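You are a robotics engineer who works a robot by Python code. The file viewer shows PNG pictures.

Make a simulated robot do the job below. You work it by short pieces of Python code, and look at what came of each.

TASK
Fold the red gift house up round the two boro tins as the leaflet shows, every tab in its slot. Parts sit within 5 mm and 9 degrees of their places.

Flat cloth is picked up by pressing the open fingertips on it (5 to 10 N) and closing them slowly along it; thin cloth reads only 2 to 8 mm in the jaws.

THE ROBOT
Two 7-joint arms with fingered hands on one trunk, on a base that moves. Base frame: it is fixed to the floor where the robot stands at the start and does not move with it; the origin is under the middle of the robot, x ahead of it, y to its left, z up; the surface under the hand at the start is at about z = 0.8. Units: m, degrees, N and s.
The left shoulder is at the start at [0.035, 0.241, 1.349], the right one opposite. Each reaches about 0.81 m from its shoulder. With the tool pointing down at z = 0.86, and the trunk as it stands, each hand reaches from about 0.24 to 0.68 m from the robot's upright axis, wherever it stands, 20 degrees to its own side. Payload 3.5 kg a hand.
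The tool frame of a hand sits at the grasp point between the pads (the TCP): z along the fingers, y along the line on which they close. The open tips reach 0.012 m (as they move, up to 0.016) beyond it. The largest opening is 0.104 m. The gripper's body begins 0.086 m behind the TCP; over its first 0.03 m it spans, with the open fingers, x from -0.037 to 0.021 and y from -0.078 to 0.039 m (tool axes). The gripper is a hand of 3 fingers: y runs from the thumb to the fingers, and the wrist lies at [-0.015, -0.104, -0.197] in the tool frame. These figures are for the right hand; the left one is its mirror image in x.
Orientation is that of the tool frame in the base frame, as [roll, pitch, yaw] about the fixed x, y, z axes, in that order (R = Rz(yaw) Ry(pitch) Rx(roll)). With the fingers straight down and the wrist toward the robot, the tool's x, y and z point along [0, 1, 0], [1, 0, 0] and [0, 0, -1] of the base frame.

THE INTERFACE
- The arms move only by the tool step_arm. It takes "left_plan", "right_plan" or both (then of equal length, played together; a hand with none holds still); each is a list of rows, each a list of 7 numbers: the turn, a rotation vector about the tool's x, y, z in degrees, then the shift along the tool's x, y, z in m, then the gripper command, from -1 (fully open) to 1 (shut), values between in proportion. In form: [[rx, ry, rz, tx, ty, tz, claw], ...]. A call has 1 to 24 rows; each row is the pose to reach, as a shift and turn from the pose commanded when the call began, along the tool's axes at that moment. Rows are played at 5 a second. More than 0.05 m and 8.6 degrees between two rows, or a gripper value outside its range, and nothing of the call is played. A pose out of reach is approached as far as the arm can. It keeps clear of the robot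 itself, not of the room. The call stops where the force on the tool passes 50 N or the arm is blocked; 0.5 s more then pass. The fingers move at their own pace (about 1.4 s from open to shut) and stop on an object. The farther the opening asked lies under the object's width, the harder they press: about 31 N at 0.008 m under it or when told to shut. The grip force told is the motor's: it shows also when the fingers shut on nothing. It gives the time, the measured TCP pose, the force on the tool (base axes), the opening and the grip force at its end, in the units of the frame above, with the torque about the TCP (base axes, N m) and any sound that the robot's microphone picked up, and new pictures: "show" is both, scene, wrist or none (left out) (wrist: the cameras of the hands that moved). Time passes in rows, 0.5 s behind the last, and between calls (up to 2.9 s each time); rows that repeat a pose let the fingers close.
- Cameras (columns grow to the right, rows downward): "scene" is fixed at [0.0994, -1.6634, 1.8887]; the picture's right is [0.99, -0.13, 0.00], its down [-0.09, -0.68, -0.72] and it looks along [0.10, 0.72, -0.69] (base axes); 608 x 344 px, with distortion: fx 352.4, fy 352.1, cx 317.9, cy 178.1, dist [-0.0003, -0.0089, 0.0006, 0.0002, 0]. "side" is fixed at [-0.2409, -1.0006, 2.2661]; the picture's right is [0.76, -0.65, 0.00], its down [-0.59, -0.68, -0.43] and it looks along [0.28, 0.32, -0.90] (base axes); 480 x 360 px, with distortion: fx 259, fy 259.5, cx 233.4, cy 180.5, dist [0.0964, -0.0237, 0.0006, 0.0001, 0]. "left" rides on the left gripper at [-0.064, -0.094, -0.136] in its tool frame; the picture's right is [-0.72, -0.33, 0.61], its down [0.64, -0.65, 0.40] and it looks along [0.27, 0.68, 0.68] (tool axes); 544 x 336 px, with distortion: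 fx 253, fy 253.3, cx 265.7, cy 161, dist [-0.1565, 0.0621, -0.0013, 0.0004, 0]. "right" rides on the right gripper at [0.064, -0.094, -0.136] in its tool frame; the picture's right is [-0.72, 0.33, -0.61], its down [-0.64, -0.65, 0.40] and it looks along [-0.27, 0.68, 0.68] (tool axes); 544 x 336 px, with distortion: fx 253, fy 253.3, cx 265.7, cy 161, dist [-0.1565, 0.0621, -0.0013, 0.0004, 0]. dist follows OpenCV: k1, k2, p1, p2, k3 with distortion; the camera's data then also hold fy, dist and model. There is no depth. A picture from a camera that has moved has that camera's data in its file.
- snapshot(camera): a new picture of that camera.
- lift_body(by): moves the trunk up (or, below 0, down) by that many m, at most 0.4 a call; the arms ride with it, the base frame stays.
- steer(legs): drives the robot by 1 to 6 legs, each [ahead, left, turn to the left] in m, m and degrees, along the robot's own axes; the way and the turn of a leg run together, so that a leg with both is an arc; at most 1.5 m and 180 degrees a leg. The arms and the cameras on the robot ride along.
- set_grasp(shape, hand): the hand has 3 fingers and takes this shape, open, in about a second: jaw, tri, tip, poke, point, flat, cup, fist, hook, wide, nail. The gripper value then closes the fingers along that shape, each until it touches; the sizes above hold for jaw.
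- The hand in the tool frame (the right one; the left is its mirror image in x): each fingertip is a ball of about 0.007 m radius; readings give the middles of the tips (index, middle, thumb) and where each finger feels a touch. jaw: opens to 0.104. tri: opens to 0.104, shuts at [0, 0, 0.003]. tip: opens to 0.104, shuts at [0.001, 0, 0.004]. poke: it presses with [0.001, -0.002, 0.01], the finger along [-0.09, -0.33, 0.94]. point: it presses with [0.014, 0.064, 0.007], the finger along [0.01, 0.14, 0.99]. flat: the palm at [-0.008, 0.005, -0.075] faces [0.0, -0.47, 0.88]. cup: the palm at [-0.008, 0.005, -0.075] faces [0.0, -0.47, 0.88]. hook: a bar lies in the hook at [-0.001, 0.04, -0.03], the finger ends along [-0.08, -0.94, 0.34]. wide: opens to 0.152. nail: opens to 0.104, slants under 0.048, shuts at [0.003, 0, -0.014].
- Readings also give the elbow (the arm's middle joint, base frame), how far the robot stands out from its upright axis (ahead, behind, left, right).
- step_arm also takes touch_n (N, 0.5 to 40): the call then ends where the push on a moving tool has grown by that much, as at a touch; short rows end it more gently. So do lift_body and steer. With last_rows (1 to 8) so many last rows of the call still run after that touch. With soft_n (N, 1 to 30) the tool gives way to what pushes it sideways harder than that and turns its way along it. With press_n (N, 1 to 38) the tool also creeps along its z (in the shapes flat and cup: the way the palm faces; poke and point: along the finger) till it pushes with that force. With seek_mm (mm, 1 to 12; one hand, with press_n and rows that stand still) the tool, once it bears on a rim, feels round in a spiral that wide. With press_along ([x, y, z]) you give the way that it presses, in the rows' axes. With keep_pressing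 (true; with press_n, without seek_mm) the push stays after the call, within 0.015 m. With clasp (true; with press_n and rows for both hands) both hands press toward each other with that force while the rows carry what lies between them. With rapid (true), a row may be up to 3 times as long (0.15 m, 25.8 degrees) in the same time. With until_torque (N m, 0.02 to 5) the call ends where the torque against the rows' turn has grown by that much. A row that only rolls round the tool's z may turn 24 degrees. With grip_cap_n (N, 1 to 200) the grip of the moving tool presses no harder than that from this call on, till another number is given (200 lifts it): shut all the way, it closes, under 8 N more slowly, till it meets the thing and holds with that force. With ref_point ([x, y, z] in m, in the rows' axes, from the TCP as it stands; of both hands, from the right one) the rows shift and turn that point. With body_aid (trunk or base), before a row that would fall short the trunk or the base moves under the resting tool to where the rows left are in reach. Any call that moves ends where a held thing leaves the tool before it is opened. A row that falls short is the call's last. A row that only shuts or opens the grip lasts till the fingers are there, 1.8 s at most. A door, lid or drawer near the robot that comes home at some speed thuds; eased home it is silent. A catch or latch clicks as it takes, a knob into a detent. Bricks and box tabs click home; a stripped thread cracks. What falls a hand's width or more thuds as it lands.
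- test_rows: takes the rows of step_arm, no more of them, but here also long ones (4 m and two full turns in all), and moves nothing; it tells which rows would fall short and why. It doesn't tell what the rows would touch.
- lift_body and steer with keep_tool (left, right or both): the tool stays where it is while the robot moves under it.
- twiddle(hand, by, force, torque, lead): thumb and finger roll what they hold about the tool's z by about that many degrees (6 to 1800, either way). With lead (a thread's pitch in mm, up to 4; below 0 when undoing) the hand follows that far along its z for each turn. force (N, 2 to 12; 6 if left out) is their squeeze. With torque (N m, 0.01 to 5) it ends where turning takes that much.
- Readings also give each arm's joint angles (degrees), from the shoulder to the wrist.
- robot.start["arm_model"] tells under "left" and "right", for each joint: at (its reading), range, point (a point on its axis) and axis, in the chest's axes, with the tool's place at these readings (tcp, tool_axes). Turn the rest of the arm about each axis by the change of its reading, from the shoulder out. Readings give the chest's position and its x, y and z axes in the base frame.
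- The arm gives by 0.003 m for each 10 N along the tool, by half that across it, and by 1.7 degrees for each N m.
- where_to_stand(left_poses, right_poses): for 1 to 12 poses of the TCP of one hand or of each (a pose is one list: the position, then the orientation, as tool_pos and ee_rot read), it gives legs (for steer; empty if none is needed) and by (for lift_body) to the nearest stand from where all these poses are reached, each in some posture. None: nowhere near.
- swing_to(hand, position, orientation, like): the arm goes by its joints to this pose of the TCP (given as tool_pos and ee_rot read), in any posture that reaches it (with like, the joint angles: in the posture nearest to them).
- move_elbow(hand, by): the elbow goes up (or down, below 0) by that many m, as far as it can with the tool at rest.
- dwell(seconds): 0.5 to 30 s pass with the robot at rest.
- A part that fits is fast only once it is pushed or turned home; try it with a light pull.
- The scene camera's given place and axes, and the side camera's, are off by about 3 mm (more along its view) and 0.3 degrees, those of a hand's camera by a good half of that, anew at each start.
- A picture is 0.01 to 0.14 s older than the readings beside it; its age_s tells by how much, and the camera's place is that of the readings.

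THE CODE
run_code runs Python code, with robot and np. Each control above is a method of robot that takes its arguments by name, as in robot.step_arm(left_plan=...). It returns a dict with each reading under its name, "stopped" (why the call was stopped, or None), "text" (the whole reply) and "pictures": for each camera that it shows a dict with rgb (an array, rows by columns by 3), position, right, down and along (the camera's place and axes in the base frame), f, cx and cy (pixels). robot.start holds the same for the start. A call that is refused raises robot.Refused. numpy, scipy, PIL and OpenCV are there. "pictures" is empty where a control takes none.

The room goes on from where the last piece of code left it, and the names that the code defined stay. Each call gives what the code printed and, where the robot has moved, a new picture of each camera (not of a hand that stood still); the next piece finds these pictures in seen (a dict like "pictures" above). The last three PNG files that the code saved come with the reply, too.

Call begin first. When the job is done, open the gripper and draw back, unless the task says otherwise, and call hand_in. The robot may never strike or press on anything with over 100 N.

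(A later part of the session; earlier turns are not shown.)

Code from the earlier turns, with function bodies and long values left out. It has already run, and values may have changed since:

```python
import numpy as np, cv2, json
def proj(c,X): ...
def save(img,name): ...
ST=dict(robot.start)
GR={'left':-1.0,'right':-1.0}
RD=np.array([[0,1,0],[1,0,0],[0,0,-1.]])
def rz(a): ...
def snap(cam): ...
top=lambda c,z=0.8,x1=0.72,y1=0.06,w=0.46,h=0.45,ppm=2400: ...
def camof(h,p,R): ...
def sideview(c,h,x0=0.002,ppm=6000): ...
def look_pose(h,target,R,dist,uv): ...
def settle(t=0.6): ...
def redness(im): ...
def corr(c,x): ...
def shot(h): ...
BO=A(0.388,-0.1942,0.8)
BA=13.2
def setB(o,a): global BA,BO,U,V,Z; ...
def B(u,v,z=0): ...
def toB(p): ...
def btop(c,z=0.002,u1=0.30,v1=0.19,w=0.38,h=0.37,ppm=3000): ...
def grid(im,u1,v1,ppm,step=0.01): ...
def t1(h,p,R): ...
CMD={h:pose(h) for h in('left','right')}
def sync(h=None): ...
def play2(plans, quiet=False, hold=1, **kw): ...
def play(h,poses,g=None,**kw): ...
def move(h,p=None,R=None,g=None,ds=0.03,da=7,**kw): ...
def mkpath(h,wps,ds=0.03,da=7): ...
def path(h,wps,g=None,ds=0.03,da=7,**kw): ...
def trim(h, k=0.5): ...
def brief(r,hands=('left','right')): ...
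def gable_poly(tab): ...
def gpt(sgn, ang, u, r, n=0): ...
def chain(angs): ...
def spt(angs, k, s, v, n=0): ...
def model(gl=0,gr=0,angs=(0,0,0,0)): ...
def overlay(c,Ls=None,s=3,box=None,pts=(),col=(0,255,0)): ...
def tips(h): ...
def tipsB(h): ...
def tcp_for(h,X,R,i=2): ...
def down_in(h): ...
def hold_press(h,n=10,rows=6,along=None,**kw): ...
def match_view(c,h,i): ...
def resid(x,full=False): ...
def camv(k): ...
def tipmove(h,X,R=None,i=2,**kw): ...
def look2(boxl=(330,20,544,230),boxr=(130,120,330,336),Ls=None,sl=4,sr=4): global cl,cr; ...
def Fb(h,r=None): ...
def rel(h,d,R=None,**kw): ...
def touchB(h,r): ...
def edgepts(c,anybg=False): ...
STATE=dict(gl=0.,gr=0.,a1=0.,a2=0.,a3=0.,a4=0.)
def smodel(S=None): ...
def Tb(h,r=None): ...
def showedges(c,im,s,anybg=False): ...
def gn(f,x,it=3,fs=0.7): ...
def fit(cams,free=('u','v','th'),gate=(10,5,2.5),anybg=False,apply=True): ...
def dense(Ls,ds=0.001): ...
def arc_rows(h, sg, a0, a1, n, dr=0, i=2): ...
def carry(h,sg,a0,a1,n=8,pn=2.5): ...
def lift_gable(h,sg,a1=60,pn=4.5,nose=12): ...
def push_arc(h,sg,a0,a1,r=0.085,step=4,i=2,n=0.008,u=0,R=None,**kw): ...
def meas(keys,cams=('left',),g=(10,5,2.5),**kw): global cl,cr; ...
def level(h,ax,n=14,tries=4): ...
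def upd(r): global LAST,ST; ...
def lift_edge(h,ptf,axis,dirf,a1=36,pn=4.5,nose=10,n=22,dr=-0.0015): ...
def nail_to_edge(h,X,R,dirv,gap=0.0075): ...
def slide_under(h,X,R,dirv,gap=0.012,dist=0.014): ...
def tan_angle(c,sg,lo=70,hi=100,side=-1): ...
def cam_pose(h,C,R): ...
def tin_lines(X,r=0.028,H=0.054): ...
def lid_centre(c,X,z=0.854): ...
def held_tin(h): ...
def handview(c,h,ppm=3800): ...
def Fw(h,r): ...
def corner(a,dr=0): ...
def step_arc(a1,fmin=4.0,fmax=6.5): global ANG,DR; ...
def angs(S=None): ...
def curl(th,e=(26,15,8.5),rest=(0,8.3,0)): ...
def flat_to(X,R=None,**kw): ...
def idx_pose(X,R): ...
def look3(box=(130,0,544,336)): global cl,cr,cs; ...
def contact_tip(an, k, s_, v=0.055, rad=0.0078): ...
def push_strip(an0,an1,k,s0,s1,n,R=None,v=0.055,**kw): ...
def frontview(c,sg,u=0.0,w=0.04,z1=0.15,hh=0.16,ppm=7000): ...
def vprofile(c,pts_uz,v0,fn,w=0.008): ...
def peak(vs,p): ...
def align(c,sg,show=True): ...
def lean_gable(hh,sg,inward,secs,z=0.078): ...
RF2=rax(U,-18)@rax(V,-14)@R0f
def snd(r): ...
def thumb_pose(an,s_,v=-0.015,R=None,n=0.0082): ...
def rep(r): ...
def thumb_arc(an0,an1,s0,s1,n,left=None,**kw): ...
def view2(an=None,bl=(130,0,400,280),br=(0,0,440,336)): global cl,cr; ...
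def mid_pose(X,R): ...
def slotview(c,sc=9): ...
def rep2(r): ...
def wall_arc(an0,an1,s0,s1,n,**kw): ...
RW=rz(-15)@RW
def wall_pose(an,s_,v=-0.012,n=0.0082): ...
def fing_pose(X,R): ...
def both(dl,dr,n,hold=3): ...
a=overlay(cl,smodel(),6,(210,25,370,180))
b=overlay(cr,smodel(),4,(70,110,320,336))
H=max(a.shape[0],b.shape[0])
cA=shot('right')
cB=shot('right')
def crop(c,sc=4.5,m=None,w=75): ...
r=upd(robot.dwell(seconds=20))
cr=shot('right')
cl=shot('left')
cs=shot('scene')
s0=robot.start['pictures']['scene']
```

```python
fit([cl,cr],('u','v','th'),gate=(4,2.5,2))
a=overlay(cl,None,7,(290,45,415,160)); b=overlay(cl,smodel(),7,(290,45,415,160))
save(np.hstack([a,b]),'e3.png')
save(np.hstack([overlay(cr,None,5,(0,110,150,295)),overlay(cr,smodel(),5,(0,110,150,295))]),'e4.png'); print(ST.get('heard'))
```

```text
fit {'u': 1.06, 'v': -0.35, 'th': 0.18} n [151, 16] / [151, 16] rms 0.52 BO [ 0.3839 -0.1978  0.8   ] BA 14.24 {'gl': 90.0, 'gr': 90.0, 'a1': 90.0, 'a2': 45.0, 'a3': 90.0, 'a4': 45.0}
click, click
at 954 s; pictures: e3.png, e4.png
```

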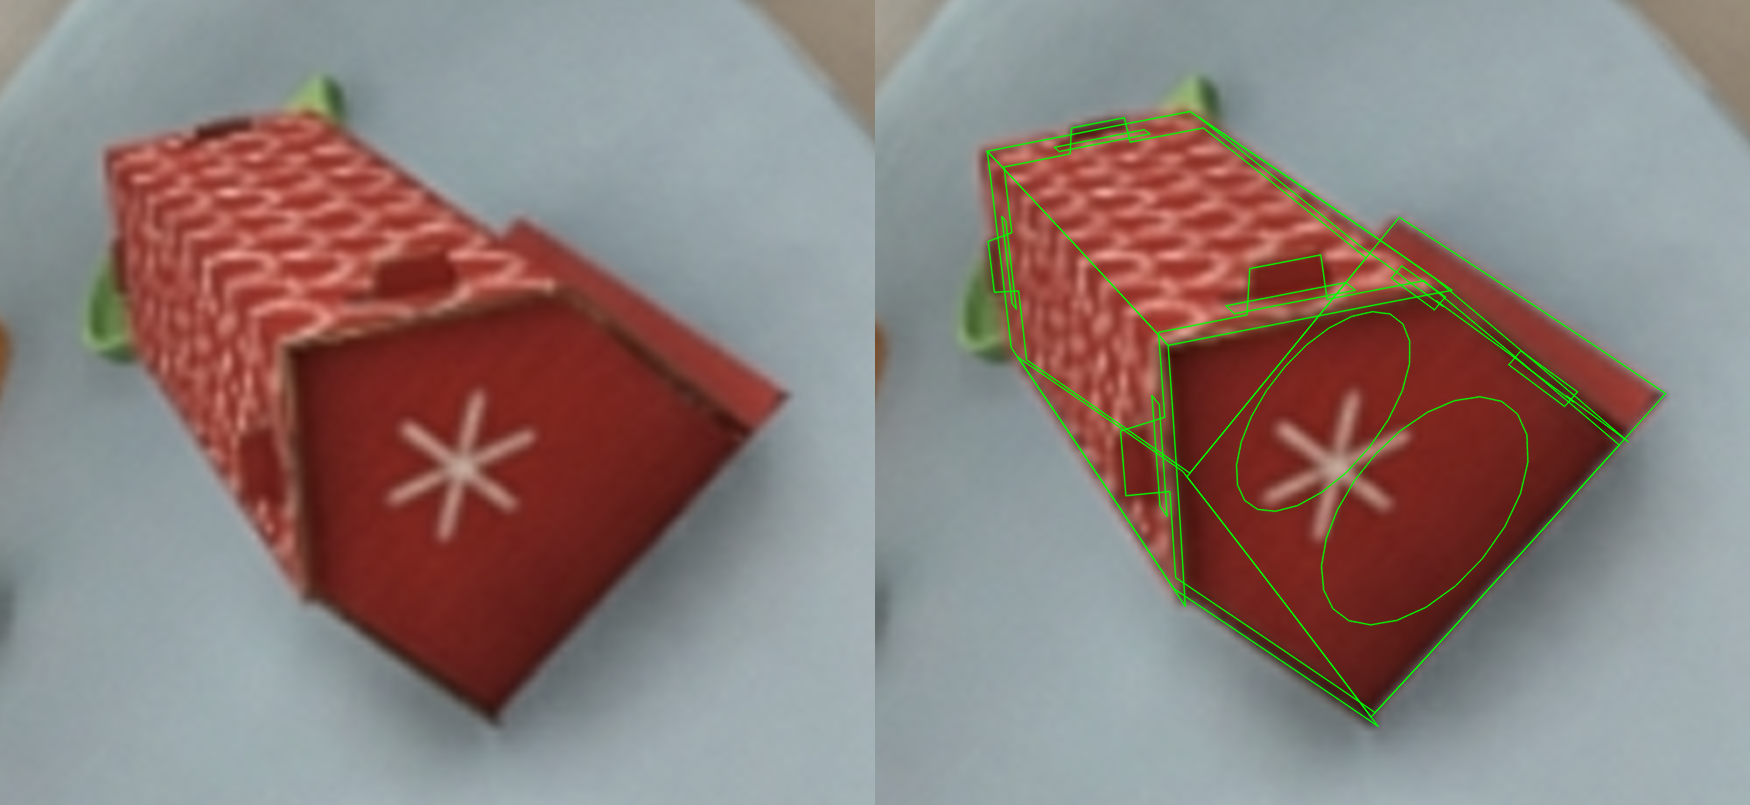

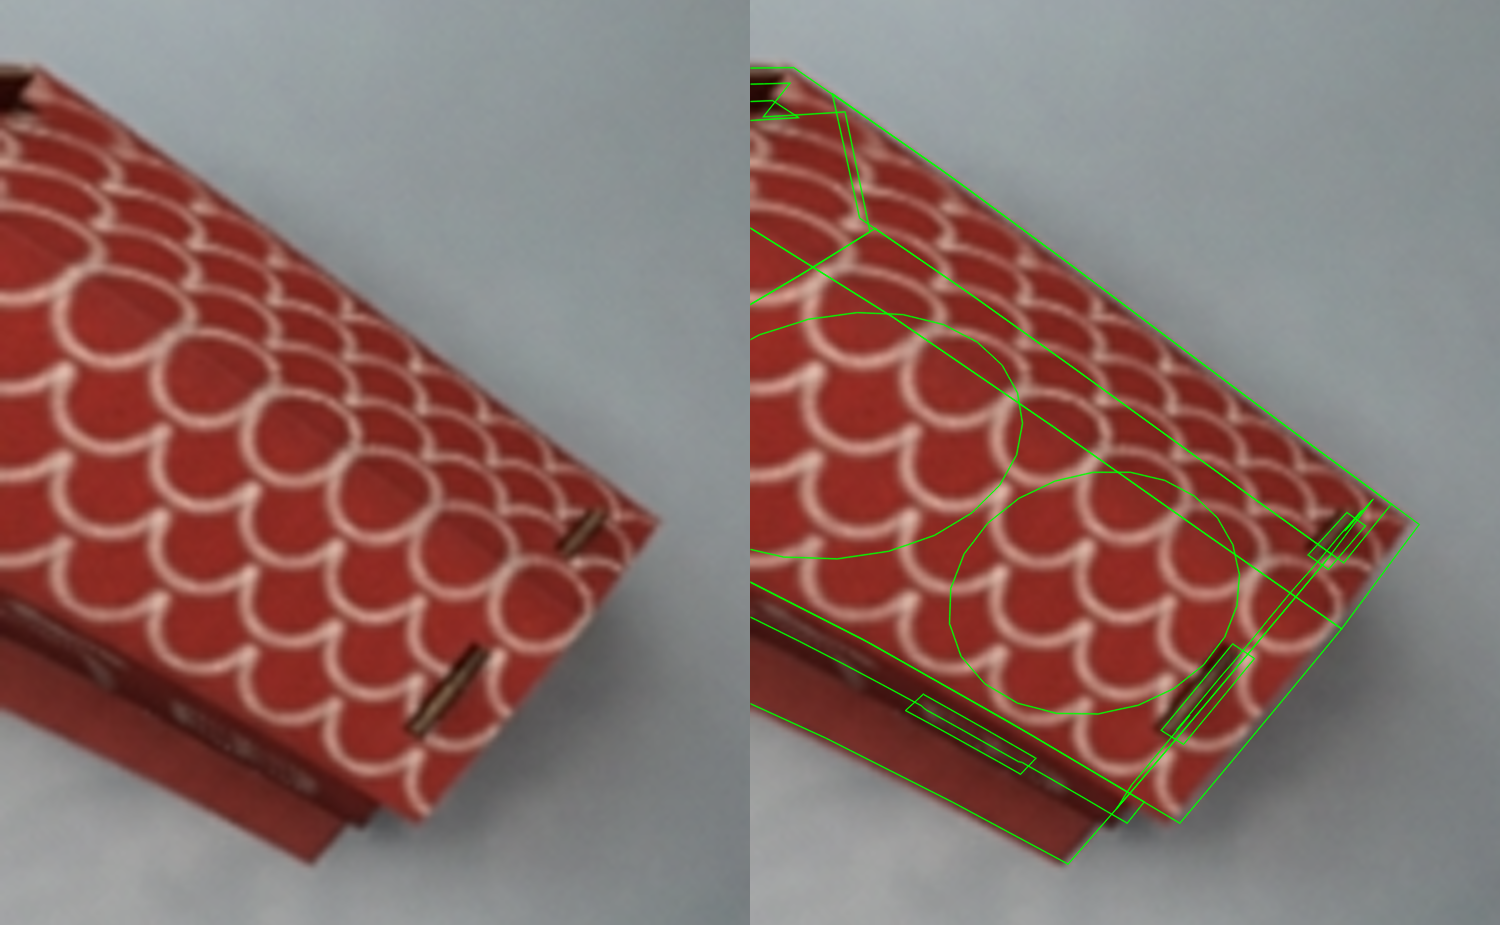

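Request:
hand_in()

```text
Handed in.
```

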